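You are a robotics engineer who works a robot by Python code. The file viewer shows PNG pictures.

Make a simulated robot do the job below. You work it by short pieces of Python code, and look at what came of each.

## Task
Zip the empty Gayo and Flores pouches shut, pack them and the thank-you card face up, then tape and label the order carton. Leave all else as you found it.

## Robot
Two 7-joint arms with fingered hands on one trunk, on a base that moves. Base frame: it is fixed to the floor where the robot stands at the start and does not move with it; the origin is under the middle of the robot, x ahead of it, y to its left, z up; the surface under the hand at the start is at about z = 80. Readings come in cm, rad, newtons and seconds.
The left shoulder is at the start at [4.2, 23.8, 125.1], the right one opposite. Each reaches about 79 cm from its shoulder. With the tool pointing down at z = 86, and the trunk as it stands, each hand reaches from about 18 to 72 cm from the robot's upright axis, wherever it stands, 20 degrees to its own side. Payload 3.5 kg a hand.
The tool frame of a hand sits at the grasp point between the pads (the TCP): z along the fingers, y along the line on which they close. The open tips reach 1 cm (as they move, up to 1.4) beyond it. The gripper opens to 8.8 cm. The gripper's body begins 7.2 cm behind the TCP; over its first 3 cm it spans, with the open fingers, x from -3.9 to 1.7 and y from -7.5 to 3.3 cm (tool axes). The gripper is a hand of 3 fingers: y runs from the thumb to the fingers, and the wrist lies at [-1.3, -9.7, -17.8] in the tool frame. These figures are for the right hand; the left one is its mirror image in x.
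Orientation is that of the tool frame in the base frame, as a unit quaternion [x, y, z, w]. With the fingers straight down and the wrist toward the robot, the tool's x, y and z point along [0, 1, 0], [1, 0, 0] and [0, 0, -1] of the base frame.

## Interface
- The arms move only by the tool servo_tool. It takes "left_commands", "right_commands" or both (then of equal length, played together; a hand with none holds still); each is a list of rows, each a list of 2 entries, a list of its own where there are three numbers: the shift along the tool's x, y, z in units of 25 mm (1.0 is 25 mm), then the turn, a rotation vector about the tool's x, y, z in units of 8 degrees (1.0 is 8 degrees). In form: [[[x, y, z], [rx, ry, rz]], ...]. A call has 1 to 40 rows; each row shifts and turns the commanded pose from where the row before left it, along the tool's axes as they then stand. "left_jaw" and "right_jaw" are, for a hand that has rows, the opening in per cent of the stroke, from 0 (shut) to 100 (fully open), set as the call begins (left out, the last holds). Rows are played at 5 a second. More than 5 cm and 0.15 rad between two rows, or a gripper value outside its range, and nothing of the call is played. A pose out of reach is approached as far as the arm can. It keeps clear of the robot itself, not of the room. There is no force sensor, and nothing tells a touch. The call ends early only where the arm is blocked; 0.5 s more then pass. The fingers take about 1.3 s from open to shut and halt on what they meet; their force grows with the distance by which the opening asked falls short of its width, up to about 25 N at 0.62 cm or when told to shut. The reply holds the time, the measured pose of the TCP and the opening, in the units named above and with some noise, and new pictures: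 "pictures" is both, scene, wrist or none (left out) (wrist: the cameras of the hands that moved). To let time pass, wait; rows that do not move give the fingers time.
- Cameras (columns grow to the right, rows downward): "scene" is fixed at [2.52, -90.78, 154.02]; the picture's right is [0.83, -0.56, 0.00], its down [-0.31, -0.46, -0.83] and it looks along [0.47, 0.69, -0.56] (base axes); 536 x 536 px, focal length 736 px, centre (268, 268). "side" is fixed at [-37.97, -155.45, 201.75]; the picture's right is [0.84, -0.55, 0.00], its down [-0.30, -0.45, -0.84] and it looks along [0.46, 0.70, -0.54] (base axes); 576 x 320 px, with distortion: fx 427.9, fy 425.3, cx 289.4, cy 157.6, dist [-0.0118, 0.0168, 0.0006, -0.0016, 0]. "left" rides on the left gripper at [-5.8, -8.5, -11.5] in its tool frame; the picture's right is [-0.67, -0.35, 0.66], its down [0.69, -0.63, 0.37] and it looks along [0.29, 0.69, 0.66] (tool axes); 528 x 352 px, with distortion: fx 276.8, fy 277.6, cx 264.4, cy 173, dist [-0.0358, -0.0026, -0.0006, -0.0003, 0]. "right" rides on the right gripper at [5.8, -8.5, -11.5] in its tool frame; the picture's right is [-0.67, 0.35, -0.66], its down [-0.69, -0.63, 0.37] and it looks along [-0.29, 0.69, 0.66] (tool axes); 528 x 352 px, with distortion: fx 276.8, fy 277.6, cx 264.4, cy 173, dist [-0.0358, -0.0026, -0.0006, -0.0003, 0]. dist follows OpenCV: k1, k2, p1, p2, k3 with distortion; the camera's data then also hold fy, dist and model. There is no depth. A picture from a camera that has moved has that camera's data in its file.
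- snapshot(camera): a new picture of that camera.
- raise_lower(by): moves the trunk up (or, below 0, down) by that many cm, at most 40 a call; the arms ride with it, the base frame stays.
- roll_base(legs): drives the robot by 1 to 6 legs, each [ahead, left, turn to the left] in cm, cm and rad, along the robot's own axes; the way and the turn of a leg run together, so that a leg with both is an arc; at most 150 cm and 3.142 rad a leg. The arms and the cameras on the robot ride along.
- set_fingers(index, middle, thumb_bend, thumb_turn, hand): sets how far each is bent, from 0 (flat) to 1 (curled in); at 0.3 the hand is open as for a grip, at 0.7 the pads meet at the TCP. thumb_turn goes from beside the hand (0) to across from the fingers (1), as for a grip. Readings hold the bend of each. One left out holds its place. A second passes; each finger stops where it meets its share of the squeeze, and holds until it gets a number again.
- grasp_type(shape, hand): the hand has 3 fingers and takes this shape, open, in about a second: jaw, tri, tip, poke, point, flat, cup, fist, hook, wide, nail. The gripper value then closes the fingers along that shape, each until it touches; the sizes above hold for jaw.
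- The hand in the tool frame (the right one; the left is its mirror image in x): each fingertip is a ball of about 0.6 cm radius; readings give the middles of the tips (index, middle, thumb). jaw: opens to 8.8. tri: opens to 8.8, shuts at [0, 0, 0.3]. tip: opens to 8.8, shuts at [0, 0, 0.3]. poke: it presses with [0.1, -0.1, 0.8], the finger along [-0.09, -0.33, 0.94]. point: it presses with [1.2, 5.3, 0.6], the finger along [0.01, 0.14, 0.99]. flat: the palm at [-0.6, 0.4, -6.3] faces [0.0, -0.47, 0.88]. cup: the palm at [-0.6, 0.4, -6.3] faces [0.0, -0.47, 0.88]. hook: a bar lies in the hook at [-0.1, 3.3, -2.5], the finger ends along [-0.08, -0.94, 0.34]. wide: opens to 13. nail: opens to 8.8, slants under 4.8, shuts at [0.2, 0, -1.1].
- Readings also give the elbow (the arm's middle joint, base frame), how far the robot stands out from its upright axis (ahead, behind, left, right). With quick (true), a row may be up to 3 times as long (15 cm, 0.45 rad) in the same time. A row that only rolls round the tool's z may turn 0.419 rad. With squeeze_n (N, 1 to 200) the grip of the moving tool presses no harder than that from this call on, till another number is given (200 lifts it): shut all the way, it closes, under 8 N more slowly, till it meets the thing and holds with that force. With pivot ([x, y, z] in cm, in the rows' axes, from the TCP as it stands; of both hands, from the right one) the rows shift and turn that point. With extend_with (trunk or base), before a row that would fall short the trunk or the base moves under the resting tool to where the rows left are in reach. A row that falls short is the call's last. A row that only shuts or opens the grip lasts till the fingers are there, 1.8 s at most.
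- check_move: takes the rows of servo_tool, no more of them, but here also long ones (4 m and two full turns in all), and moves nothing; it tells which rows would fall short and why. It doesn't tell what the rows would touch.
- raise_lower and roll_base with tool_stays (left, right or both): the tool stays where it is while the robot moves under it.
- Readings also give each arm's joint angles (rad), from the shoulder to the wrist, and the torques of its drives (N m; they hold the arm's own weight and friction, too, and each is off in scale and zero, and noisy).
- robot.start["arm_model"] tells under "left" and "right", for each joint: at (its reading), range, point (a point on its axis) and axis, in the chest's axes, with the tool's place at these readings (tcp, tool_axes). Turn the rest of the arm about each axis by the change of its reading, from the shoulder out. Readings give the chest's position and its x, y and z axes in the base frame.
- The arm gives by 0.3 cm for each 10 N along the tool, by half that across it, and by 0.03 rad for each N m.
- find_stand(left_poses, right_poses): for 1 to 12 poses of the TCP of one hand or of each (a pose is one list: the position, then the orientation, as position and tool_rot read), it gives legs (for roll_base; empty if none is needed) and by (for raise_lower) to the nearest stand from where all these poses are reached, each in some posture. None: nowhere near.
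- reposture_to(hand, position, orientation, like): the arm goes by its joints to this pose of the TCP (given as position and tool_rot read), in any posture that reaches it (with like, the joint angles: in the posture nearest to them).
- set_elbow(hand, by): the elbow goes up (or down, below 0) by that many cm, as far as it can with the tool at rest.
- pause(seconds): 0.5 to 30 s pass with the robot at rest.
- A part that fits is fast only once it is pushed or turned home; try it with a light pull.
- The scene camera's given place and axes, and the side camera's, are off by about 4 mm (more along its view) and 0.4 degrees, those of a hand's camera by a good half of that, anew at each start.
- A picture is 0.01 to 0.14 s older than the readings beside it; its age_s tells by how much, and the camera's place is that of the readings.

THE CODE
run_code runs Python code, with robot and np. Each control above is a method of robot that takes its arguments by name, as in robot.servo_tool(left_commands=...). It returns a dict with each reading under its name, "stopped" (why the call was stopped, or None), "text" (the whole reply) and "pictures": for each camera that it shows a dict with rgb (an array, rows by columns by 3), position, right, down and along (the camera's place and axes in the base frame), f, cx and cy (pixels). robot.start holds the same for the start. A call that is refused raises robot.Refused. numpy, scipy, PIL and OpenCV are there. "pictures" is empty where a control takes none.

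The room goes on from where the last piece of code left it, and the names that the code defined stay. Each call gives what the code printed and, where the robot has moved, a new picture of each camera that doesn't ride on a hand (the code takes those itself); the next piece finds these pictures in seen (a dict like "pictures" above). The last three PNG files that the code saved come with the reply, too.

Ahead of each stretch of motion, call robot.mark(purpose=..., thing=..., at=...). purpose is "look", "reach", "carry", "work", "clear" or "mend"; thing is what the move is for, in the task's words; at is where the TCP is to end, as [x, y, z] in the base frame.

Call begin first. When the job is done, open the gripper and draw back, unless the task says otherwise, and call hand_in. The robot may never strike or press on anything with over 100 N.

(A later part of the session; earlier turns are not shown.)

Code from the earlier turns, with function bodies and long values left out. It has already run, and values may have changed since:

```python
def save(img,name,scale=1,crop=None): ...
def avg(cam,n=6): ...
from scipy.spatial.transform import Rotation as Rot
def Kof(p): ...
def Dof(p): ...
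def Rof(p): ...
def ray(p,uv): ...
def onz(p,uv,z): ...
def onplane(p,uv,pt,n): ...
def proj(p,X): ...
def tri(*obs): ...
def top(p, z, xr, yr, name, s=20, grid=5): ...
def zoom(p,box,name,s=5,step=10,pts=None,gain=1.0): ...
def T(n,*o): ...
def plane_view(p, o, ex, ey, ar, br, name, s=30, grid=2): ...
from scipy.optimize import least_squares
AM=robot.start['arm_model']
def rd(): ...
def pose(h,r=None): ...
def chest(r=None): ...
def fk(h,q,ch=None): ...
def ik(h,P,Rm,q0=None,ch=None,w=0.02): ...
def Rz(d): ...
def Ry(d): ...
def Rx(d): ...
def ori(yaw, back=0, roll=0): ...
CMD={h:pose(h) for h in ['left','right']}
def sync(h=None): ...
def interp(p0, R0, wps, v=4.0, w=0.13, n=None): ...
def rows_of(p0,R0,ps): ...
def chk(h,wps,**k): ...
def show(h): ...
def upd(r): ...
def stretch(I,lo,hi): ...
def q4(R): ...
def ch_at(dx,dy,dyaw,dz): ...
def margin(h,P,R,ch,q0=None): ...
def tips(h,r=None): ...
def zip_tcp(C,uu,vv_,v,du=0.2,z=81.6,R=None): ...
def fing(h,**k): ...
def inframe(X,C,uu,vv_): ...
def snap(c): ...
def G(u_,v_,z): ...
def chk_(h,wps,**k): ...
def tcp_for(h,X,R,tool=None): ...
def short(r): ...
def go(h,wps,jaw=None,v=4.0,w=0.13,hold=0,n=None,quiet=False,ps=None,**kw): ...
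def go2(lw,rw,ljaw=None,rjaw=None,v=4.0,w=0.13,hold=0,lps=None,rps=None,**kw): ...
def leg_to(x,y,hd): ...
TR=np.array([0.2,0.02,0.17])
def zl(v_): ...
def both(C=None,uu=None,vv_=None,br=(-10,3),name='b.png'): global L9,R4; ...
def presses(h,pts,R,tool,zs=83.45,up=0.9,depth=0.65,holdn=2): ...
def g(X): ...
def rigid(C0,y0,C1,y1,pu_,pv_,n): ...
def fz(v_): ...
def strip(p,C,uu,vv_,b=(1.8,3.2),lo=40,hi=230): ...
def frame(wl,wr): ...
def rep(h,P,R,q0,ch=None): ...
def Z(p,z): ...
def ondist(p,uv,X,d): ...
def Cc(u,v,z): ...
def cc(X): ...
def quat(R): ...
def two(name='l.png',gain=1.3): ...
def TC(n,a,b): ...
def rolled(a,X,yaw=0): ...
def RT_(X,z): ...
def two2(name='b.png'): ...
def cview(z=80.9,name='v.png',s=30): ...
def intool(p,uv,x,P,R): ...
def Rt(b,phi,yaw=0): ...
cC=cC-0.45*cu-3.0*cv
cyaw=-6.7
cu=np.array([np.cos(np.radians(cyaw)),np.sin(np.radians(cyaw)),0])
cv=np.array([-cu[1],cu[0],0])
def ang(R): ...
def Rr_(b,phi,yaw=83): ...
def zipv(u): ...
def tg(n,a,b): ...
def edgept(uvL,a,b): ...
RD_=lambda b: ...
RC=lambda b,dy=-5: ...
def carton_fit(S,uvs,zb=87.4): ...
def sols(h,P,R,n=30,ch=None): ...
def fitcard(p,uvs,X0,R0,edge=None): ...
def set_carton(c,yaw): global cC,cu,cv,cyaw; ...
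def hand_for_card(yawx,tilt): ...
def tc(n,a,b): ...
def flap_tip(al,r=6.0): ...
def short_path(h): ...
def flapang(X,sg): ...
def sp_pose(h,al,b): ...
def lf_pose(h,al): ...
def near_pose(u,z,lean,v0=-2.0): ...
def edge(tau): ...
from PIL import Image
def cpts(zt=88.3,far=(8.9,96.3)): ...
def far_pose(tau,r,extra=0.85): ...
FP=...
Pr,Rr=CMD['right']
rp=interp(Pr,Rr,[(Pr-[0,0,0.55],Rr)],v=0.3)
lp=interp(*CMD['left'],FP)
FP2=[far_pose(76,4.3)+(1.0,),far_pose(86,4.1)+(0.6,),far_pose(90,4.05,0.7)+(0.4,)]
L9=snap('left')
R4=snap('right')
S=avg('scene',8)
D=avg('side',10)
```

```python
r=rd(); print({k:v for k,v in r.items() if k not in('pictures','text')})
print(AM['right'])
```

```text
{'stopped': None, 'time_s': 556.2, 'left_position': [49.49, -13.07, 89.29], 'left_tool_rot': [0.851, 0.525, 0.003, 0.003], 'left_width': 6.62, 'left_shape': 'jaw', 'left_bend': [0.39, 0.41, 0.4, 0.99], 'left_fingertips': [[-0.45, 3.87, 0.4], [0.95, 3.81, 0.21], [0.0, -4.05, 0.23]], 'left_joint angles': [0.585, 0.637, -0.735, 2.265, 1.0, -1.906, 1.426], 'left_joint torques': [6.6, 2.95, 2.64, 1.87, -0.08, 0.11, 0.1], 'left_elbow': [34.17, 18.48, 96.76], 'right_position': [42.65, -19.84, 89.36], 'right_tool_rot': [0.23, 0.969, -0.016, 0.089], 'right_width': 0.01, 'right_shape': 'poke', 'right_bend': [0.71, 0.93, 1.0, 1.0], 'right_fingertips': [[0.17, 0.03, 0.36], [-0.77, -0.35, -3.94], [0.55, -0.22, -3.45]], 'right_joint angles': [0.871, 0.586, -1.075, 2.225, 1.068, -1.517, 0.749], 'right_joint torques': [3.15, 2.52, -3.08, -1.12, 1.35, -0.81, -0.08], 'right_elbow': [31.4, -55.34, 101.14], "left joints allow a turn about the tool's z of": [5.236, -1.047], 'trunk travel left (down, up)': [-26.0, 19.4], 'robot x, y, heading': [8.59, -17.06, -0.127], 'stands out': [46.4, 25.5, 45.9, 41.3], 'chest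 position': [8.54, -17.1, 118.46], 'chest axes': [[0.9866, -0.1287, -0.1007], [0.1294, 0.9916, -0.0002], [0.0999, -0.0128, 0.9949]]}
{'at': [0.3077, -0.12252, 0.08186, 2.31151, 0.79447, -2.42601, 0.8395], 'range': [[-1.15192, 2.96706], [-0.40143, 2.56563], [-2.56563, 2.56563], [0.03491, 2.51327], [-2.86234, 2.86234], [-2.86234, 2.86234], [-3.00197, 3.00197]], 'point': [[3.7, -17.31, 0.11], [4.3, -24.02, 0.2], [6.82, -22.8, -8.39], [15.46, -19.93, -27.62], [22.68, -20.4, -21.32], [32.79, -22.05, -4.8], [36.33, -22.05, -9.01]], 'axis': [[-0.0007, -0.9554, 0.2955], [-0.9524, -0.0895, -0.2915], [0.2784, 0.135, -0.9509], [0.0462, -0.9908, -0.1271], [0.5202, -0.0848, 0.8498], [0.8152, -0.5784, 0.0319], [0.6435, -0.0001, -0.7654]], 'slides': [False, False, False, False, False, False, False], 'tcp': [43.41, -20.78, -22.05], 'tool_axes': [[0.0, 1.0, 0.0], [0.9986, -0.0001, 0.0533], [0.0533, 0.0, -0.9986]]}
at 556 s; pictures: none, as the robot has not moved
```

```python
def gunR(th,yaw=None):
    yaw=cyaw if yaw is None else yaw
    u_=np.array([np.cos(np.radians(yaw)),np.sin(np.radians(yaw)),0]); v_=np.array([-u_[1],u_[0],0]); z_=np.array([0,0,1.])
    t=np.radians(th); return np.array([-np.cos(t)*v_-np.sin(t)*z_,np.cos(t)*z_-np.sin(t)*v_,-u_]).T
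cpN,cRN=chest(); bN=np.array(rd()['robot x, y, heading'])
def ch_for(x,y,hd,dz=0):
    Rd=Rz(np.degrees(hd-bN[2])); return np.array([x,y,0])+Rd@(cpN-[bN[0],bN[1],0])+[0,0,dz],Rd@cRN
def stroke(C,yaw,back,ch,seq,verbose=True,q0=None):
    RG_=ori(90,back); tG=np.array([-19.4,4.1,0])-RG_@np.array([0,0.3,-4.6])
    v_=np.array([-np.sin(np.radians(yaw)),np.cos(np.radians(yaw)),0])
    lo,hi=np.array(AM['right']['range']).T
    q=np.array(rd()['right_joint angles']) if q0 is None else q0; out=[]
    poses=[('pick',np.array([65.4,-59.3,82.9])+tG,RG_)]
    for (vv,z,th) in seq:
        G_=gunR(th,yaw); X=np.array([C[0],C[1],z])+vv*v_
        poses.append(((vv,z,th),X+G_@tG,G_@RG_))
    for nm,P,R in poses:
        q,e=ik('right',P,R,q0=q,ch=ch); pts=fk('right',q,ch)[2]
        out.append((e,np.min(np.minimum(q-lo,hi-q))))
        if verbose: print(nm,'e %.1f'%e,np.round(q,2),'m %.2f'%out[-1][1],'el',np.round(pts[3]),'wr',np.round(pts[5]),'d %.0f'%np.linalg.norm(pts[5]-pts[1]))
    return np.array(out)
SEQ=[(-12.5,83.5,90),(-12.5,89,90),(-6,89.7,70),(2,89.7,50),(11,89.7,40),(12.5,84,30),(12.5,84,60)]
for C,yaw,b in [(cC,cyaw,(8.6,-17.07,-0.127)),(cC,cyaw,(0,-12,-0.127)),((50.3,-21.3),-7.5,(8.6,-17.07,-0.127)),((50.3,-21.3),-7.5,(2,-12,-0.127))]:
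    print('---',C,yaw,b); stroke(C,yaw,35,ch_for(*b),SEQ)
```

```text
--- [ 46.45 -19.67   0.  ] -26.6 (8.6, -17.07, -0.127)
pick e 0.0 [ 0.68  1.09 -0.87  1.66  1.67 -1.58 -0.6 ] m 0.85 el [ 22. -67. 107.] wr [ 47. -56.  99.] d 44
(-12.5, 83.5, 90) e 0.0 [ 2.27 -0.21 -2.4   2.36  2.16 -2.4  -0.28] m 0.15 el [ 35. -24. 128.] wr [ 25. -27. 102.] d 28
(-12.5, 89, 90) e 0.0 [ 2.41 -0.05 -2.3   2.49  2.17 -2.43 -0.36] m 0.02 el [ 34. -26. 134.] wr [ 25. -27. 107.] d 24
(-6, 89.7, 70) e 0.0 [ 2.31  0.01 -2.06  2.08  2.3  -2.72 -0.99] m 0.14 el [ 36. -28. 133.] wr [ 30. -15. 108.] d 35
(2, 89.7, 50) e 0.0 [ 2.03 -0.19 -1.89  1.42  2.03 -2.84 -1.77] m 0.02 el [ 37. -25. 123.] wr [ 37.  -2. 106.] d 48
(11, 89.7, 40) e 3.2 [ 1.67 -0.38 -1.57  0.88  0.93 -2.3  -2.86] m 0.02 el [ 35. -23. 114.] wr [ 41.   4. 105.] d 56
(12.5, 84, 30) e 7.7 [ 1.6  -0.38 -1.76  0.87  0.85 -2.05 -2.98] m 0.02 el [ 35. -24. 112.] wr [41.  2. 99.] d 56
(12.5, 84, 60) e 1.1 [ 1.53 -0.38 -1.57  0.9   0.95 -2.5  -2.37] m 0.02 el [ 34. -24. 111.] wr [ 40.   3. 102.] d 55
--- [ 46.45 -19.67   0.  ] -26.6 (0, -12, -0.127)
pick e 0.0 [ 0.82  0.86 -0.73  1.12  1.67 -1.69 -0.92] m 1.08 el [ 19. -57. 105.] wr [ 47. -56.  99.] d 53
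(-12.5, 83.5, 90) e 0.0 [ 0.96  0.8  -1.42  2.28  0.67 -2.84 -1.79] m 0.02 el [ 22. -55. 105.] wr [ 25. -27. 102.] d 30
(-12.5, 89, 90) e 0.0 [ 0.94  0.8  -1.22  2.39  0.7  -2.84 -1.99] m 0.02 el [ 22. -55. 105.] wr [ 25. -27. 107.] d 27
(-6, 89.7, 70) e 0.0 [ 1.1   0.39 -1.2   1.99  0.68 -2.84 -2.42] m 0.02 el [ 28. -43. 104.] wr [ 30. -15. 108.] d 37
(2, 89.7, 50) e 0.0 [ 1.42  0.02 -1.39  1.33  0.75 -2.55 -2.69] m 0.31 el [ 31. -30. 110.] wr [ 37.  -2. 106.] d 50
(11, 89.7, 40) e 2.4 [ 1.77 -0.38 -1.87  0.6   1.01 -1.87 -2.98] m 0.02 el [ 26. -18. 115.] wr [ 40.   5. 105.] d 58
(12.5, 84, 30) e 7.5 [ 1.69 -0.38 -2.08  0.66  0.97 -1.71 -2.98] m 0.02 el [ 26. -19. 113.] wr [39.  3. 98.] d 57
(12.5, 84, 60) e 0.0 [ 1.6  -0.38 -1.72  0.57  0.82 -2.   -2.62] m 0.02 el [ 26. -19. 112.] wr [ 40.   4. 101.] d 58
--- (50.3, -21.3) -7.5 (8.6, -17.07, -0.127)
pick e 0.0 [ 0.68  1.09 -0.87  1.66  1.67 -1.58 -0.6 ] m 0.85 el [ 22. -67. 107.] wr [ 47. -56.  99.] d 44
(-12.5, 83.5, 90) e 0.0 [ 1.51  0.84 -2.05  2.35  0.67 -2.56 -1.49] m 0.17 el [ 36. -58. 118.] wr [ 32. -35. 102.] d 28
(-12.5, 89, 90) e 0.0 [ 1.64  0.92 -1.99  2.47  0.76 -2.53 -1.57] m 0.05 el [ 36. -59. 123.] wr [ 32. -35. 107.] d 25
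(-6, 89.7, 70) e 0.0 [ 1.46  0.51 -1.59  2.21  1.04 -2.84 -1.99] m 0.02 el [ 40. -49. 114.] wr [ 34. -22. 108.] d 32
(2, 89.7, 50) e 0.0 [ 1.64  0.05 -1.65  1.7   1.13 -2.69 -2.32] m 0.17 el [ 41. -35. 116.] wr [ 35.  -8. 106.] d 43
(11, 89.7, 40) e 0.0 [ 1.8  -0.37 -1.75  1.05  1.01 -2.18 -2.78] m 0.03 el [ 35. -23. 116.] wr [ 37.   3. 104.] d 54
(12.5, 84, 30) e 4.4 [ 1.61 -0.38 -1.83  1.01  0.72 -1.97 -2.98] m 0.02 el [ 35. -24. 112.] wr [37.  1. 98.] d 54
(12.5, 84, 60) e 0.0 [ 1.42 -0.23 -1.55  1.25  0.58 -2.32 -2.58] m 0.17 el [ 36. -29. 109.] wr [ 36.  -1. 101.] d 51
--- (50.3, -21.3) -7.5 (2, -12, -0.127)
pick e 0.0 [ 0.77  0.92 -0.74  1.24  1.69 -1.67 -0.87] m 1.17 el [ 19. -59. 105.] wr [ 47. -56.  99.] d 51
(-12.5, 83.5, 90) e 0.0 [ 1.41  1.03 -1.87  2.17  0.2  -1.93 -1.95] m 0.34 el [ 26. -58. 118.] wr [ 32. -35. 102.] d 33
(-12.5, 89, 90) e 0.0 [ 1.52  1.12 -1.83  2.27  0.3  -1.89 -2.03] m 0.24 el [ 25. -59. 122.] wr [ 32. -35. 107.] d 30
(-6, 89.7, 70) e 0.0 [ 1.56  0.7  -1.69  2.11  0.65 -2.23 -2.3 ] m 0.41 el [ 32. -49. 119.] wr [ 34. -22. 108.] d 34
(2, 89.7, 50) e 0.0 [ 1.65  0.23 -1.69  1.67  0.81 -2.27 -2.6 ] m 0.40 el [ 35. -35. 117.] wr [ 35.  -8. 106.] d 44
(11, 89.7, 40) e 0.0 [ 1.73 -0.2  -1.75  1.09  0.8  -1.99 -2.9 ] m 0.10 el [ 31. -22. 116.] wr [ 37.   3. 104.] d 53
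(12.5, 84, 30) e 2.5 [ 1.68 -0.38 -2.02  0.82  0.8  -1.75 -2.98] m 0.02 el [ 28. -19. 113.] wr [37.  4. 97.] d 56
(12.5, 84, 60) e 0.0 [ 1.62 -0.07 -1.74  1.26  0.74 -2.1  -2.49] m 0.33 el [ 33. -26. 114.] wr [ 36.  -1. 101.] d 51
at 556 s; pictures: none, as the robot has not moved
```

```python
import itertools,time
t0=time.time(); res=[]
SEQ=[(-12.5,83.5,90),(-12.5,89,85),(-3,89.7,70),(11,89.7,45),(12.5,84,35),(12.5,84,65)]
qs=np.array([1.2,0.9,-1.5,2.1,0.6,-2.0,-1.5])
for yaw,C in [(-26.6,cC[:2]),(-7.5,(49,-21)),(10,(48,-21))]:
  for bx,by,hd in itertools.product([-4,2],[-12,-4,4],[-0.127,-0.5]):
    o=stroke(C,yaw,35,ch_for(bx,by,hd),SEQ,verbose=False,q0=qs)
    res.append((yaw,bx,by,hd,round(o[0,0],1),round(o[1:,0].max(),1),round(o[1:,1].min(),2)))
    print(res[-1])
print(time.time()-t0)
```

```text
(-26.6, -4, -12, -0.127, np.float64(0.0), np.float64(7.9), np.float64(0.02))
(-26.6, -4, -12, -0.5, np.float64(3.9), np.float64(15.3), np.float64(0.02))
(-26.6, -4, -4, -0.127, np.float64(0.3), np.float64(3.6), np.float64(0.02))
(-26.6, -4, -4, -0.5, np.float64(6.1), np.float64(10.8), np.float64(0.02))
(-26.6, -4, 4, -0.127, np.float64(3.3), np.float64(0.0), np.float64(0.02))
(-26.6, -4, 4, -0.5, np.float64(8.9), np.float64(6.8), np.float64(0.02))
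(-26.6, 2, -12, -0.127, np.float64(0.0), np.float64(5.2), np.float64(0.02))
(-26.6, 2, -12, -0.5, np.float64(0.0), np.float64(12.6), np.float64(0.02))
(-26.6, 2, -4, -0.127, np.float64(0.0), np.float64(0.5), np.float64(0.02))
(-26.6, 2, -4, -0.5, np.float64(2.4), np.float64(7.7), np.float64(0.02))
(-26.6, 2, 4, -0.127, np.float64(0.0), np.float64(0.0), np.float64(0.03))
(-26.6, 2, 4, -0.5, np.float64(5.3), np.float64(3.3), np.float64(0.02))
(-7.5, -4, -12, -0.127, np.float64(0.0), np.float64(3.0), np.float64(0.02))
(-7.5, -4, -12, -0.5, np.float64(3.9), np.float64(10.6), np.float64(0.02))
(-7.5, -4, -4, -0.127, np.float64(0.3), np.float64(0.0), np.float64(0.13))
(-7.5, -4, -4, -0.5, np.float64(6.1), np.float64(5.6), np.float64(0.02))
(-7.5, -4, 4, -0.127, np.float64(3.3), np.float64(0.0), np.float64(0.19))
(-7.5, -4, 4, -0.5, np.float64(8.9), np.float64(1.0), np.float64(0.02))
(-7.5, 2, -12, -0.127, np.float64(0.0), np.float64(0.9), np.float64(0.02))
(-7.5, 2, -12, -0.5, np.float64(0.0), np.float64(8.4), np.float64(0.02))
(-7.5, 2, -4, -0.127, np.float64(0.0), np.float64(0.0), np.float64(0.02))
(-7.5, 2, -4, -0.5, np.float64(2.4), np.float64(3.1), np.float64(0.02))
(-7.5, 2, 4, -0.127, np.float64(0.0), np.float64(0.0), np.float64(0.02))
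(-7.5, 2, 4, -0.5, np.float64(5.3), np.float64(0.0), np.float64(0.02))
(10, -4, -12, -0.127, np.float64(0.0), np.float64(0.0), np.float64(0.02))
(10, -4, -12, -0.5, np.float64(3.9), np.float64(3.4), np.float64(0.02))
(10, -4, -4, -0.127, np.float64(0.3), np.float64(19.1), np.float64(0.02))
(10, -4, -4, -0.5, np.float64(6.1), np.float64(0.0), np.float64(0.02))
(10, -4, 4, -0.127, np.float64(3.3), np.float64(0.0), np.float64(0.02))
(10, -4, 4, -0.5, np.float64(8.9), np.float64(0.0), np.float64(0.02))
(10, 2, -12, -0.127, np.float64(0.0), np.float64(0.0), np.float64(0.19))
(10, 2, -12, -0.5, np.float64(0.0), np.float64(16.8), np.float64(0.02))
(10, 2, -4, -0.127, np.float64(0.0), np.float64(0.0), np.float64(0.02))
(10, 2, -4, -0.5, np.float64(2.4), np.float64(0.0), np.float64(0.02))
(10, 2, 4, -0.127, np.float64(0.0), np.float64(22.0), np.float64(0.02))
(10, 2, 4, -0.5, np.float64(5.3), np.float64(18.7), np.float64(0.02))
189.2789125442505
at 556 s; pictures: none, as the robot has not moved
```

```python
_M={}
for h_ in('left','right'):
    m=AM[h_]; ax=np.array(m['axis'],float); ax/=np.linalg.norm(ax,axis=1)[:,None]
    K=np.array([[[0,-a[2],a[1]],[a[2],0,-a[0]],[-a[1],a[0],0]] for a in ax])
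    _M[h_]=(ax,np.array(m['point'],float),np.array(m['at']),K,K@K,np.array(m['tcp'],float),np.array(m['tool_axes'],float).T,*np.array(m['range']).T)
I3=np.eye(3)
def fkj(h,q):
    ax,pt,at,K,K2,tcp,Ta,lo,hi=_M[h]; d=q-at
    Ri=I3+np.sin(d)[:,None,None]*K+(1-np.cos(d))[:,None,None]*K2
    R=I3;t=np.zeros(3);Pp=np.empty((7,3));Aa=np.empty((7,3))
    for i in range(7):
        Pp[i]=R@pt[i]+t;Aa[i]=R@ax[i]; R2=R@Ri[i]; t=Pp[i]-R2@pt[i]; R=R2
    P=R@tcp+t; dd=P-Pp
    J=np.empty((6,7)); J[0]=Aa[:,1]*dd[:,2]-Aa[:,2]*dd[:,1];J[1]=Aa[:,2]*dd[:,0]-Aa[:,0]*dd[:,2];J[2]=Aa[:,0]*dd[:,1]-Aa[:,1]*dd[:,0];J[3:]=20*Aa.T
    return P,R@Ta,J,Pp
def rv_(R):
    w=np.array([R[2,1]-R[1,2],R[0,2]-R[2,0],R[1,0]-R[0,1]])/2; s=np.linalg.norm(w); c=(np.trace(R)-1)/2
    return w if s<1e-9 else w/s*np.arctan2(s,c)
def ikf(h,P,R,q,ch,it=40,kn=0.15):
    lo,hi=_M[h][-2:]; cp,cR=ch; P=cR.T@(np.array(P)-cp); R=cR.T@R; q=q.copy()
    for k in range(it):
        p,Rt_,J,Pp=fkj(h,q); e=np.r_[P-p,20*rv_(R@Rt_.T)]
        Ji=J.T@np.linalg.inv(J@J.T+4*np.eye(6)); g=np.exp(-(q-lo)/0.3)-np.exp(-(hi-q)/0.3)
        dq=Ji@e+(kn if k<it-8 else 0)*(g-Ji@(J@g)); s=np.abs(dq).max(); dq*=min(1,0.3/max(s,1e-9))
        q=np.clip(q+dq,lo+.02,hi-.02)
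    p,Rt_,J,Pp=fkj(h,q); e=np.linalg.norm(np.r_[P-p,20*rv_(R@Rt_.T)])
    return q,e,np.min(np.minimum(q-lo,hi-q)),cp+Pp@cR.T
def stroke(C,yaw,back,ch,seq,verbose=True,q0=None,pick=True):
    RG_=ori(90,back); tG=np.array([-19.4,4.1,0])-RG_@np.array([0,0.3,-4.6])
    v_=np.array([-np.sin(np.radians(yaw)),np.cos(np.radians(yaw)),0])
    q=np.array(rd()['right_joint angles']) if q0 is None else q0; out=[]
    poses=[('pick',np.array([65.4,-59.3,82.9])+tG,RG_)]
    for (vv,z,th) in seq:
        G_=gunR(th,yaw); X=np.array([C[0],C[1],z])+vv*v_
        poses.append(((vv,z,th),X+G_@tG,G_@RG_))
    for nm,P,R in poses:
        q,e,m,pts=ikf('right',P,R,q,ch); out.append((e,m))
        if verbose: print(nm,'e %.1f'%e,np.round(q,2),'m %.2f'%m,'el',np.round(pts[3]),'wr',np.round(pts[5]),'d %.0f'%np.linalg.norm(pts[5]-pts[1]))
    return np.array(out)
t0=time.time()
for yaw,C in [(-26.6,cC[:2]),(-7.5,(49,-21)),(8,(48,-21))]:
  res=[]
  for bx,by,hd,dz in itertools.product([-4,2,8],[-14,-7,0],[-0.127,0.2],[-8,0,8]):
    o=stroke(C,yaw,35,ch_for(bx,by,hd,dz),SEQ,verbose=False,q0=qs)
    res.append((bx,by,hd,dz,round(float(o[0,0]),1),round(float(o[1:,0].max()),1),round(float(o[1:,1].min()),2)))
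  res.sort(key=lambda t:t[5]-t[6]); print(yaw,res[:8])
print(time.time()-t0)
```

```text
-26.6 [(-4, 0, 0.2, 8, 0.6, 0.0, 0.15), (8, 0, -0.127, 8, 0.0, 0.0, 0.03), (2, 0, 0.2, 8, 0.0, 0.3, 0.02), (2, 0, -0.127, 0, 0.0, 0.5, 0.02), (-4, 0, 0.2, 0, 0.0, 2.2, 0.02), (-4, 0, -0.127, -8, 0.2, 2.3, 0.02), (-4, -7, 0.2, 8, 0.0, 2.4, 0.03), (2, -7, -0.127, -8, 0.0, 3.3, 0.02)]
-7.5 [(-4, 0, 0.2, 8, 0.6, 0.0, 0.36), (2, 0, -0.127, 8, 0.7, 0.0, 0.27), (-4, -7, 0.2, 8, 0.0, 0.0, 0.26), (2, 0, -0.127, 0, 0.0, 0.0, 0.25), (8, 0, -0.127, 8, 0.0, 0.0, 0.23), (-4, 0, -0.127, -8, 0.2, 0.0, 0.21), (-4, 0, 0.2, 0, 0.0, 0.0, 0.2), (2, 0, 0.2, 8, 0.0, 0.0, 0.17)]
8 [(-4, -14, 0.2, 8, 0.0, 0.0, 0.36), (-4, -7, 0.2, 8, 0.0, 0.0, 0.36), (-4, -7, -0.127, -8, 0.0, 0.0, 0.33), (2, -7, -0.127, 8, 0.0, 0.0, 0.31), (-4, -14, 0.2, 0, 0.0, 0.0, 0.26), (2, -7, -0.127, 0, 0.0, 0.0, 0.26), (2, -14, 0.2, 8, 0.0, 0.0, 0.24), (8, -7, -0.127, 8, 0.0, 0.0, 0.24)]
20.154319524765015
at 556 s; pictures: none, as the robot has not moved
```

```python
Pl,Rl=CMD['left']; Pr,Rr=CMD['right']
piv=np.array([Pl[0],Pl[1],0.])
RW=Rot.from_rotvec(np.radians(-8)*cv).as_matrix()@ori(cyaw+90,12)
t_now=cc(Pr+Rr@np.array(TR)); print(t_now,TR)
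rwA=[(Pr+[0,0,2.2]-0.6*cu,Rr,1.5),(tcp_for('right',Cc(-9.9,-8.6,91.0),RW,TR),RW,3.2),(tcp_for('right',Cc(-10.0,-8.8,86.7),RW,TR),RW,2.2),(tcp_for('right',Cc(-8.9,-8.8,86.7),RW,TR),RW,1.1)]
Pw=rwA[-1][0]; DEL=22
arcR=[(piv+Rz(a)@(Pw-piv)+0.45*min(1,a/6)*(Rz(a)@cu),Rz(a)@RW) for a in np.linspace(DEL/8,DEL,8)]
arcL=[(Pl,Rz(a)@Rl) for a in np.linspace(DEL/8,DEL,8)]
rp=interp(*CMD['right'],rwA); lp=[CMD['left']]*len(rp)
print(robot.check_move(left_commands=rows_of(*CMD['left'],lp+arcL),right_commands=rows_of(*CMD['right'],rp+arcR))['text'][:400])
print(piv+Rz(DEL)@(cC-piv))
q=np.array(rd()['right_joint angles'])
for P,R in [w[:2] for w in rwA]+arcR[-1:]:
    q,e,m,pts=ikf('right',P,R,q,chest(),kn=0); print(np.round(q,2),round(e,2),round(m,2),np.round(pts[3]),np.round(pts[5]))
```

```text
[-3.5  -2.   88.53] [0.2  0.02 0.17]
every row is in reach
left fingertips at the last pose, as now bent (base frame): [[53.6, -13.9, 88.8], [53.6, -12.5, 88.9], [45.8, -12.8, 89.0]]
right fingertips at the last pose, as now bent (base frame): [[40.1, -28.5, 86.5], [40.5, -28.0, 90.9], [39.3, -27.9, 90.1]]
[ 49.08 -20.41   0.  ]
[ 0.9   0.59 -1.06  2.25  1.12 -1.57  0.79] 0.0 0.26 [ 32. -55. 102.] [ 36. -28. 109.]
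[ 0.97  0.6  -1.17  2.46  1.37 -1.94  1.2 ] 0.0 0.05 [ 33. -55. 103.] [ 30. -28. 111.]
[ 0.84  0.6  -1.22  2.4   1.18 -1.85  1.06] 0.0 0.11 [ 30. -56. 100.] [ 30. -28. 106.]
[ 0.84  0.62 -1.2   2.38  1.19 -1.82  1.02] 0.0 0.13 [ 30. -56. 101.] [ 31. -28. 106.]
[ 0.89  0.84 -1.09  2.23  1.42 -1.43  0.23] 0.0 0.28 [ 29. -61. 105.] [ 38. -34. 106.]
at 556 s; pictures: scene, side
```

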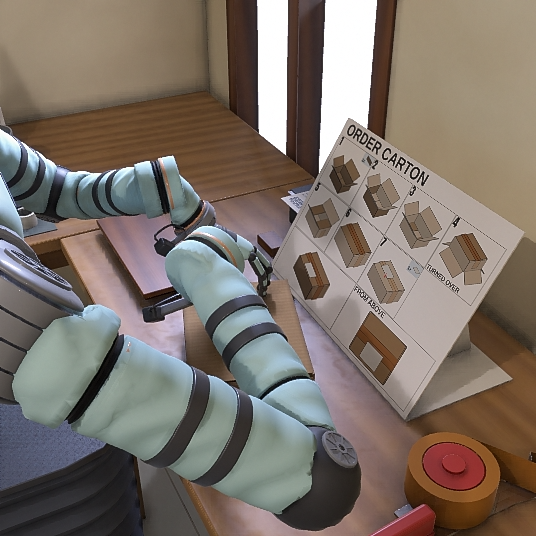

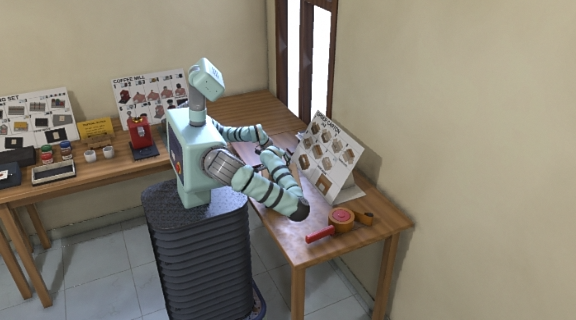

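```python
robot.mark(purpose='reach',thing='order carton',at=[round(float(x),1) for x in Pw])
r=go('right',rwA)
print('ltip',np.round([cc(t) for t in tips('left')],2))
if not r['stopped']:
    robot.mark(purpose='work',thing='order carton',at=[round(float(x),1) for x in arcR[-1][0]])
    r=go2(None,None,lps=arcL,rps=arcR)
set_carton((piv+Rz(DEL)@(cC-piv))[:2],cyaw+DEL)
print('tip',np.round([cc(t) for t in tips('right')],2)); print('ltip',np.round([cc(t) for t in tips('left')],2))
L9=snap('left');R4=snap('right')
zoom(L9,(128,0,528,352),'a.png',s=3,step=20,pts=cpts(88.45,None))
zoom(R4,(0,0,400,352),'b.png',s=3,step=20,pts=cpts(88.45,None))
```

```text
right t 558.3 pos [ 34.61 -23.57  86.84] err [-0.1   0.05 -0.06] rot err deg [ 0.   -0.16  0.17] w 0.01 bend [0.71, 0.94, 1.0, 1.0] tips [[0.15, 0.08, 0.31], [-0.77, -0.35, -3.94], [0.55, -0.22, -3.45]] 
  q [0.866, 0.628, -1.229, 2.398, 1.18, -1.813, 1.049] tq [6.78, 2.03, 5.71, 1.87, -0.92, -0.36, 0.01] elbow [30.64, -56.36, 101.45] stopped None
ltip [[ 2.84  6.92 89.09]
 [ 3.27  8.26 89.27]
 [-2.74  7.35 89.23]]
left t 560.4 pos [ 49.74 -13.06  89.62] err [0.09 0.22 0.35] rot err deg [-0.09 -0.24  0.14] w 6.33 bend [0.41, 0.38, 0.42, 0.99] tips [[-0.43, 3.76, 0.33], [0.89, 4.05, 0.26], [-0.02, -3.81, 0.22]] 
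  q [0.541, 0.429, -0.71, 2.239, 0.981, -2.363, 1.881] tq [4.01, 1.64, 0.52, 1.66, 0.65, 0.13, 0.02] elbow [32.63, 13.0, 93.61] stopped None
right t 560.4 pos [ 40.09 -28.35  87.12] err [-0.03  0.15  0.22] rot err deg [ 0.44 -0.36 -0.04] w 0.01 bend [0.71, 0.93, 1.0, 1.0] tips [[0.23, -0.11, 0.23], [-0.76, -0.31, -3.98], [0.55, -0.22, -3.45]] 
  q [0.904, 0.846, -1.108, 2.251, 1.407, -1.417, 0.251] tq [7.74, 3.4, 4.39, 0.7, -1.02, -0.83, -0.08] elbow [29.35, -61.61, 105.49] stopped None
tip [[-8.52 -8.79 86.89]
 [-8.14 -8.15 91.15]
 [-9.36 -8.16 90.43]]
ltip [[ 3.84  6.96 89.31]
 [ 4.12  8.28 89.38]
 [-3.74  7.35 89.38]]
at 560 s; pictures: scene, side, a.png, b.png
```

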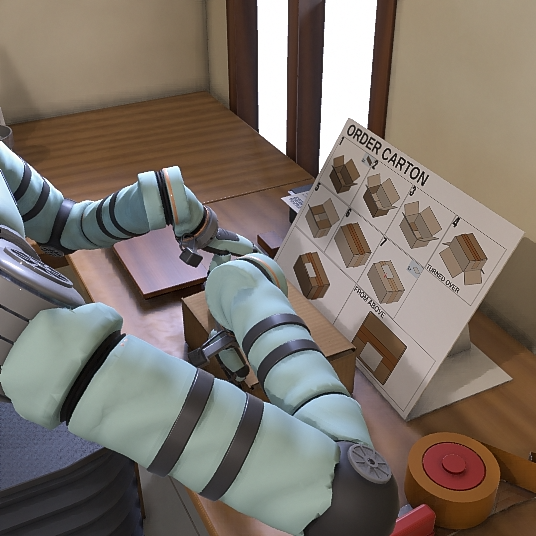

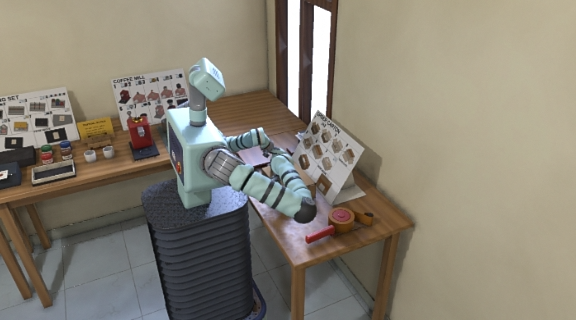

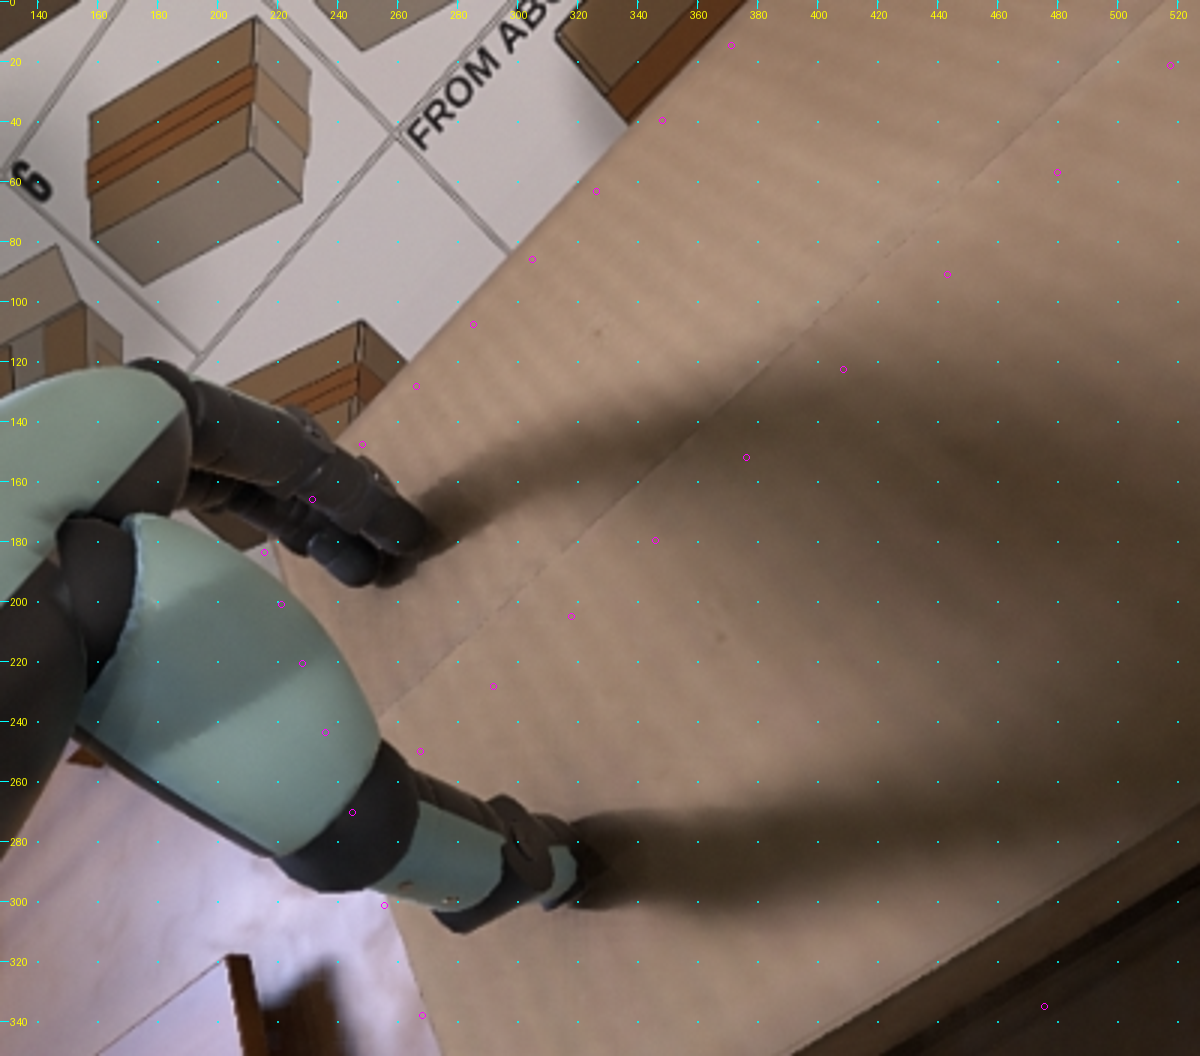

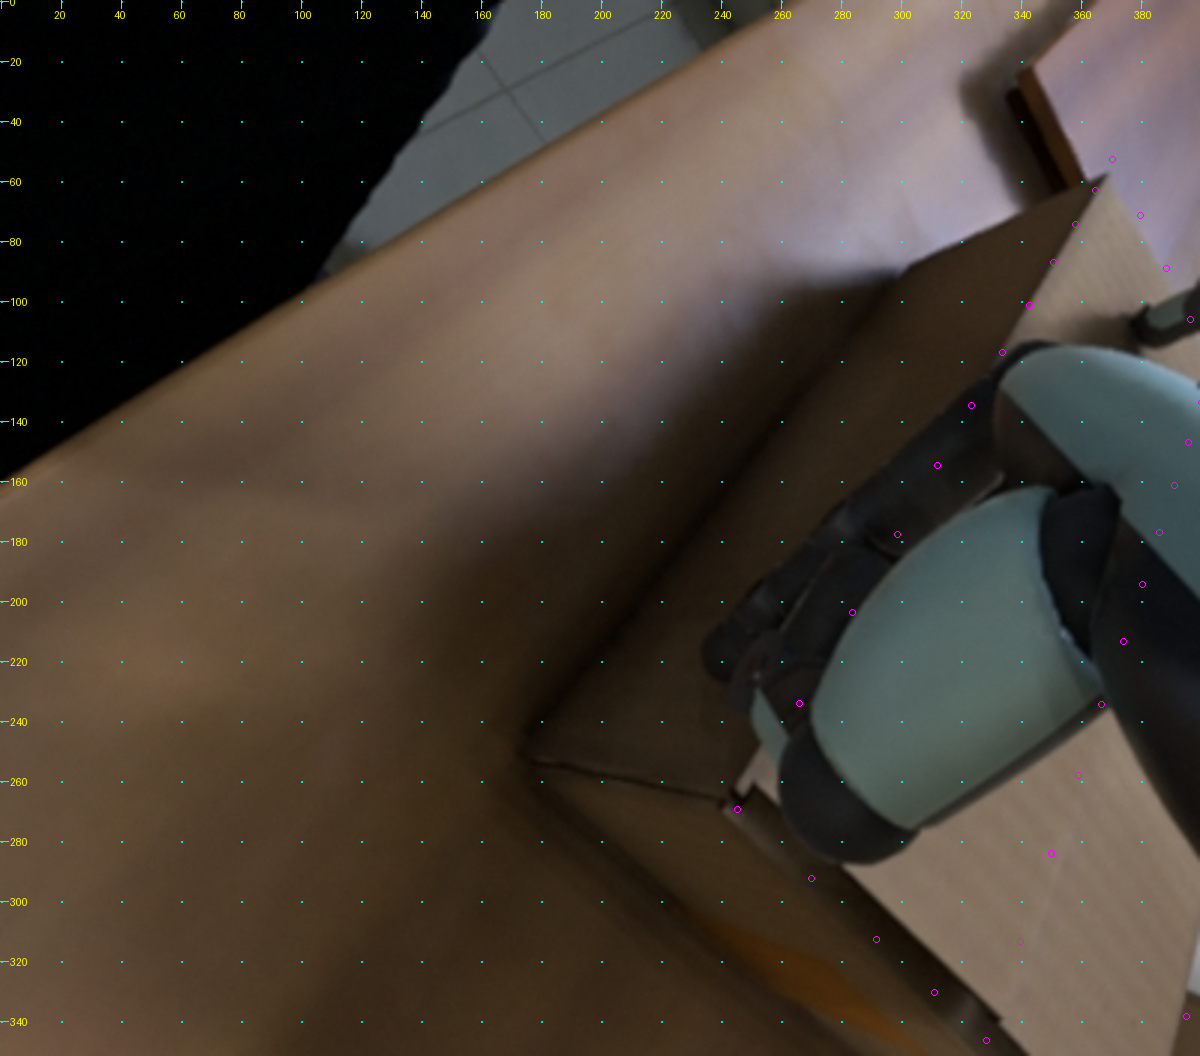

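```python
Pr,Rr=CMD['right']
RGp=ori(88,15)
rwB=[(Pr-1.6*cu+[0,-1.0,0.8],Rr,2.0),(np.array([39.5,-37,92.0]),RGp,4.0),(np.array([44.0,-56.0,92.0]),RGp,4.0)]
print(chk_('right',rwB))
robot.mark(purpose='reach',thing='tape gun',at=[44.5,-55,82])
r=go('right',rwB); show('left')
R4=avg('right',4); S=avg('scene',4); L9=avg('left',3)
zoom(R4,(0,0,528,352),'a.png',s=3,step=20,gain=1.3)
zoom(S,(160,220,400,440),'c.png',s=6,step=20,pts=cpts(87.85,None))
```

```text
every row is in reach
right t 562.8 pos [ 44.05 -55.96  92.15] err [0.05 0.04 0.15] rot err deg [-0.18 -0.17 -0.17] w 0.01 bend [0.71, 0.93, 1.0, 1.0] tips [[0.25, -0.04, 0.36], [-0.86, -0.24, -3.89], [0.55, -0.22, -3.45]] 
  q [0.796, 1.457, -0.843, 1.869, 2.255, -1.45, -0.74] tq [7.63, 5.11, 7.39, 1.06, 0.22, 0.07, 0.1] elbow [18.56, -70.67, 117.17] stopped None
left t 562.8 pos [ 49.74 -13.13  89.56] err [0.09 0.15 0.29] rot err deg [-0.08 -0.08  0.14] w 6.33 bend [0.41, 0.38, 0.42, 0.99] tips [[-0.43, 3.76, 0.33], [0.89, 4.05, 0.26], [0.07, -3.83, 0.23]] 
  q [0.539, 0.426, -0.707, 2.244, 0.986, -2.375, 1.885] tq [4.85, 1.01, 0.57, 1.68, 0.67, 0.32, 0.04] elbow [32.75, 13.09, 93.47] stopped None
at 563 s; pictures: scene, side, a.png, c.png
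```

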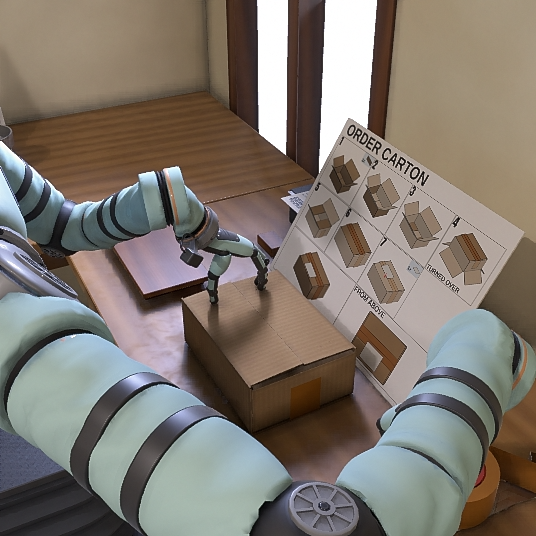

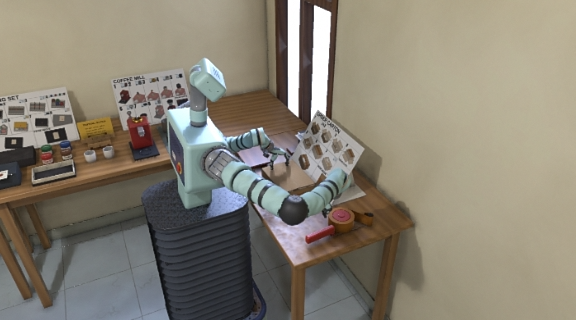

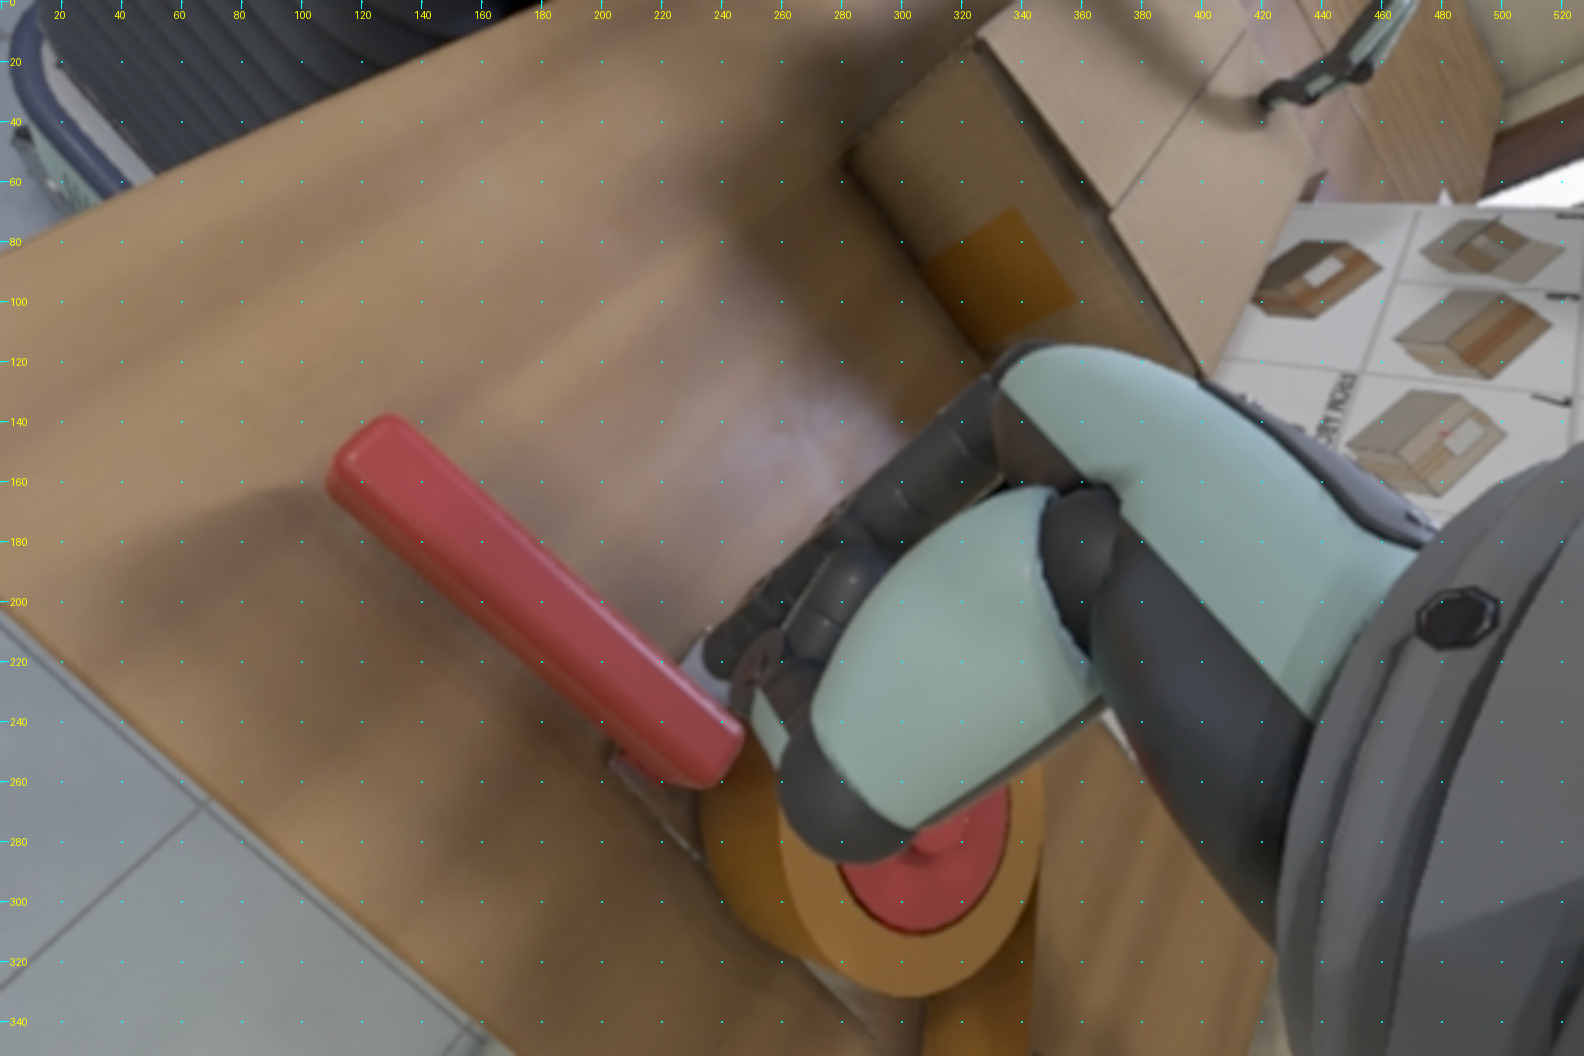

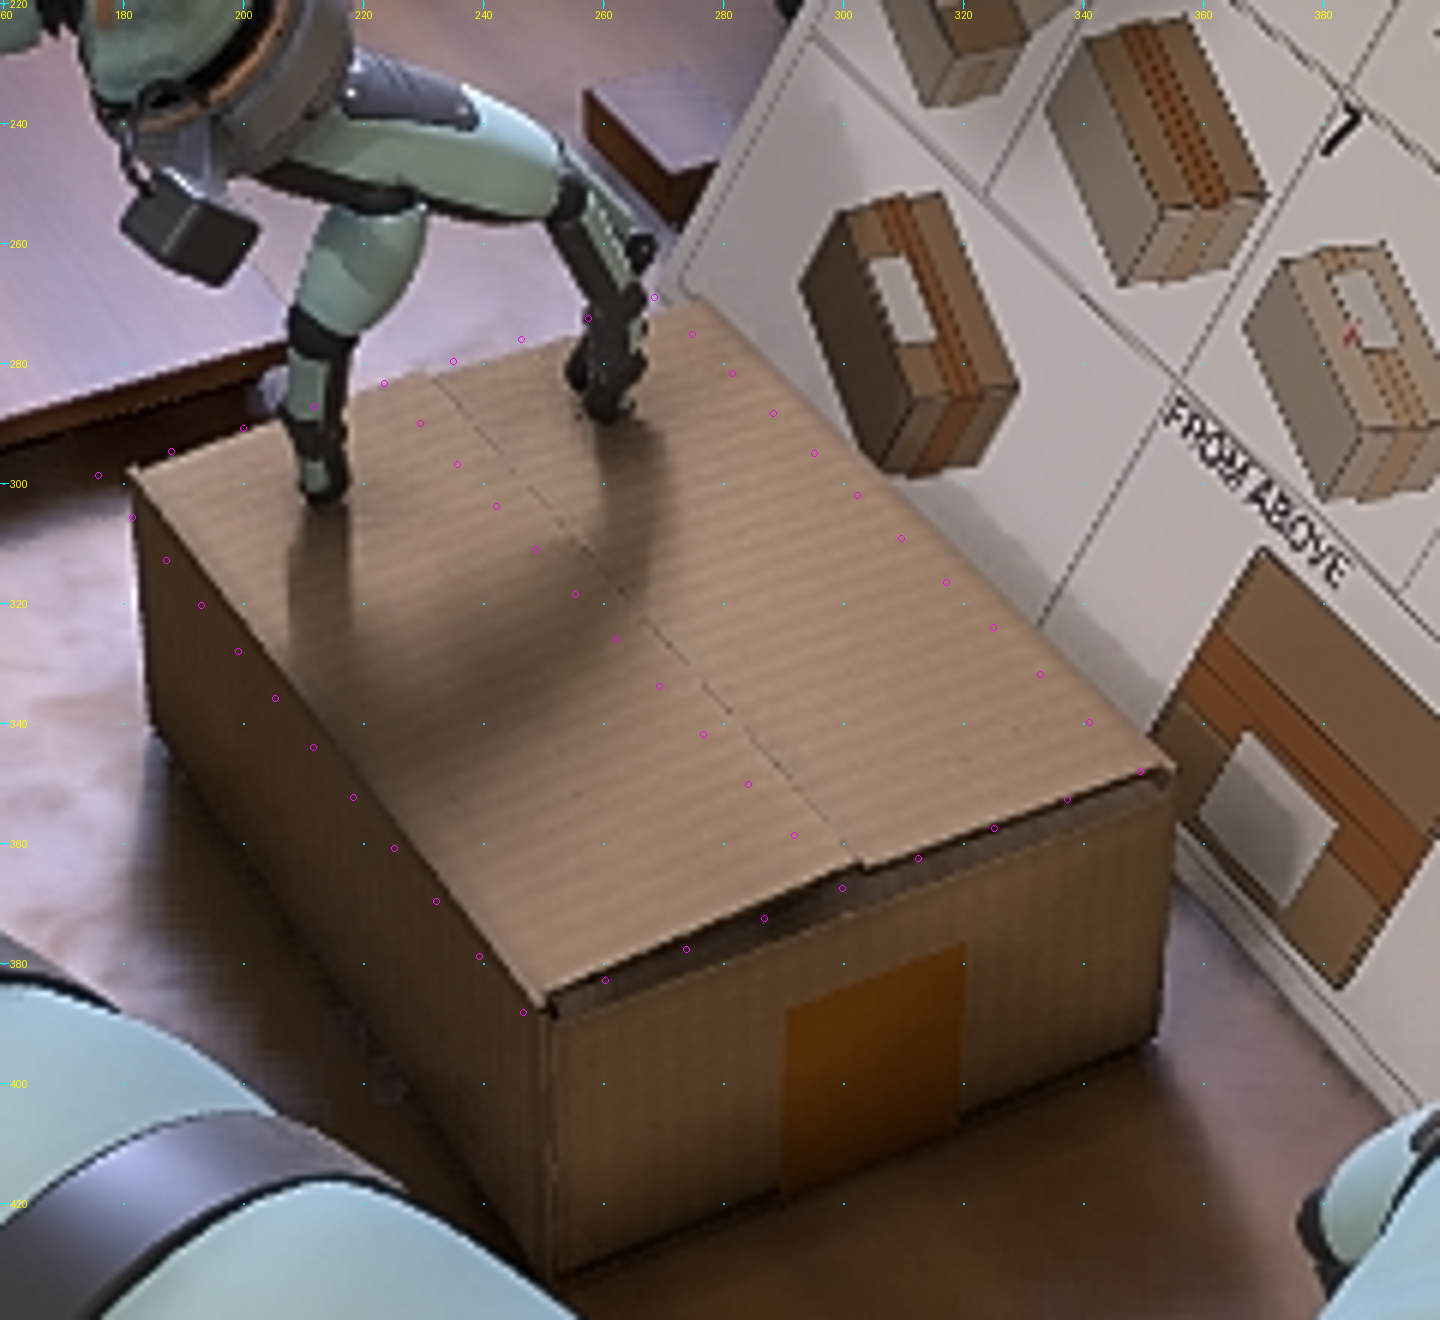

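```python
obs=[((-1,1,1),(181.5,297)),((1,1,1),(276,268.5)),((1,-1,1),(355,347.5)),((-1,-1,1),(250,386.5)),((-1,1,0),(185,341)),((-1,-1,0),(251.5,432)),((1,-1,0),(352.5,393))]
def cres(x):
    u_=np.array([np.cos(x[2]),np.sin(x[2]),0]); v_=np.array([-u_[1],u_[0],0])
    P=np.array([np.array([x[0],x[1],x[6] if s[2] else x[5]])+s[0]*x[3]*u_+s[1]*x[4]*v_ for s,_ in obs])
    return np.r_[(proj(S,P)-np.array([o for _,o in obs])).ravel(),3*(x[5]-79.45)]
s=least_squares(cres,[49,-20,-0.08,8.1,11.3,79.4,87.8]); print(np.round(s.x,2),np.degrees(s.x[2]),np.round(s.fun,1))
def box_pts(x0,x1,y0,y1,z0,z1,n=8):
    P=[]
    for t in np.linspace(0,1,n):
        for y in (y0,y1):
            for z in (z0,z1): P.append([x0+(x1-x0)*t,y,z])
    return np.array(P)
HB=box_pts(36,48.8,-56.25,-54.15,81.5,84.3)
zoom(R4,(90,120,290,300),'a.png',s=7,step=10,gain=1.3,pts=HB)
Sst=robot.start['pictures']['scene']
zoom(Sst,(300,470,470,536),'b.png',s=9,step=10,gain=1.3,pts=HB-[0,0,0.55])
zoom(D,(295,210,350,255),'c.png',s=20,step=10,gain=1.3,pts=HB)
```

```text
[ 49.85 -20.76  -0.1    8.22  11.22  79.45  87.94] -5.598670730349963 [ 0.2  0.2  0.1 -0.3  0.4 -0.2  0.3  0.3  0.2 -0.4 -0.3  0.9 -1.  -0.6  0. ]
at 563 s; pictures: a.png, b.png, c.png
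```

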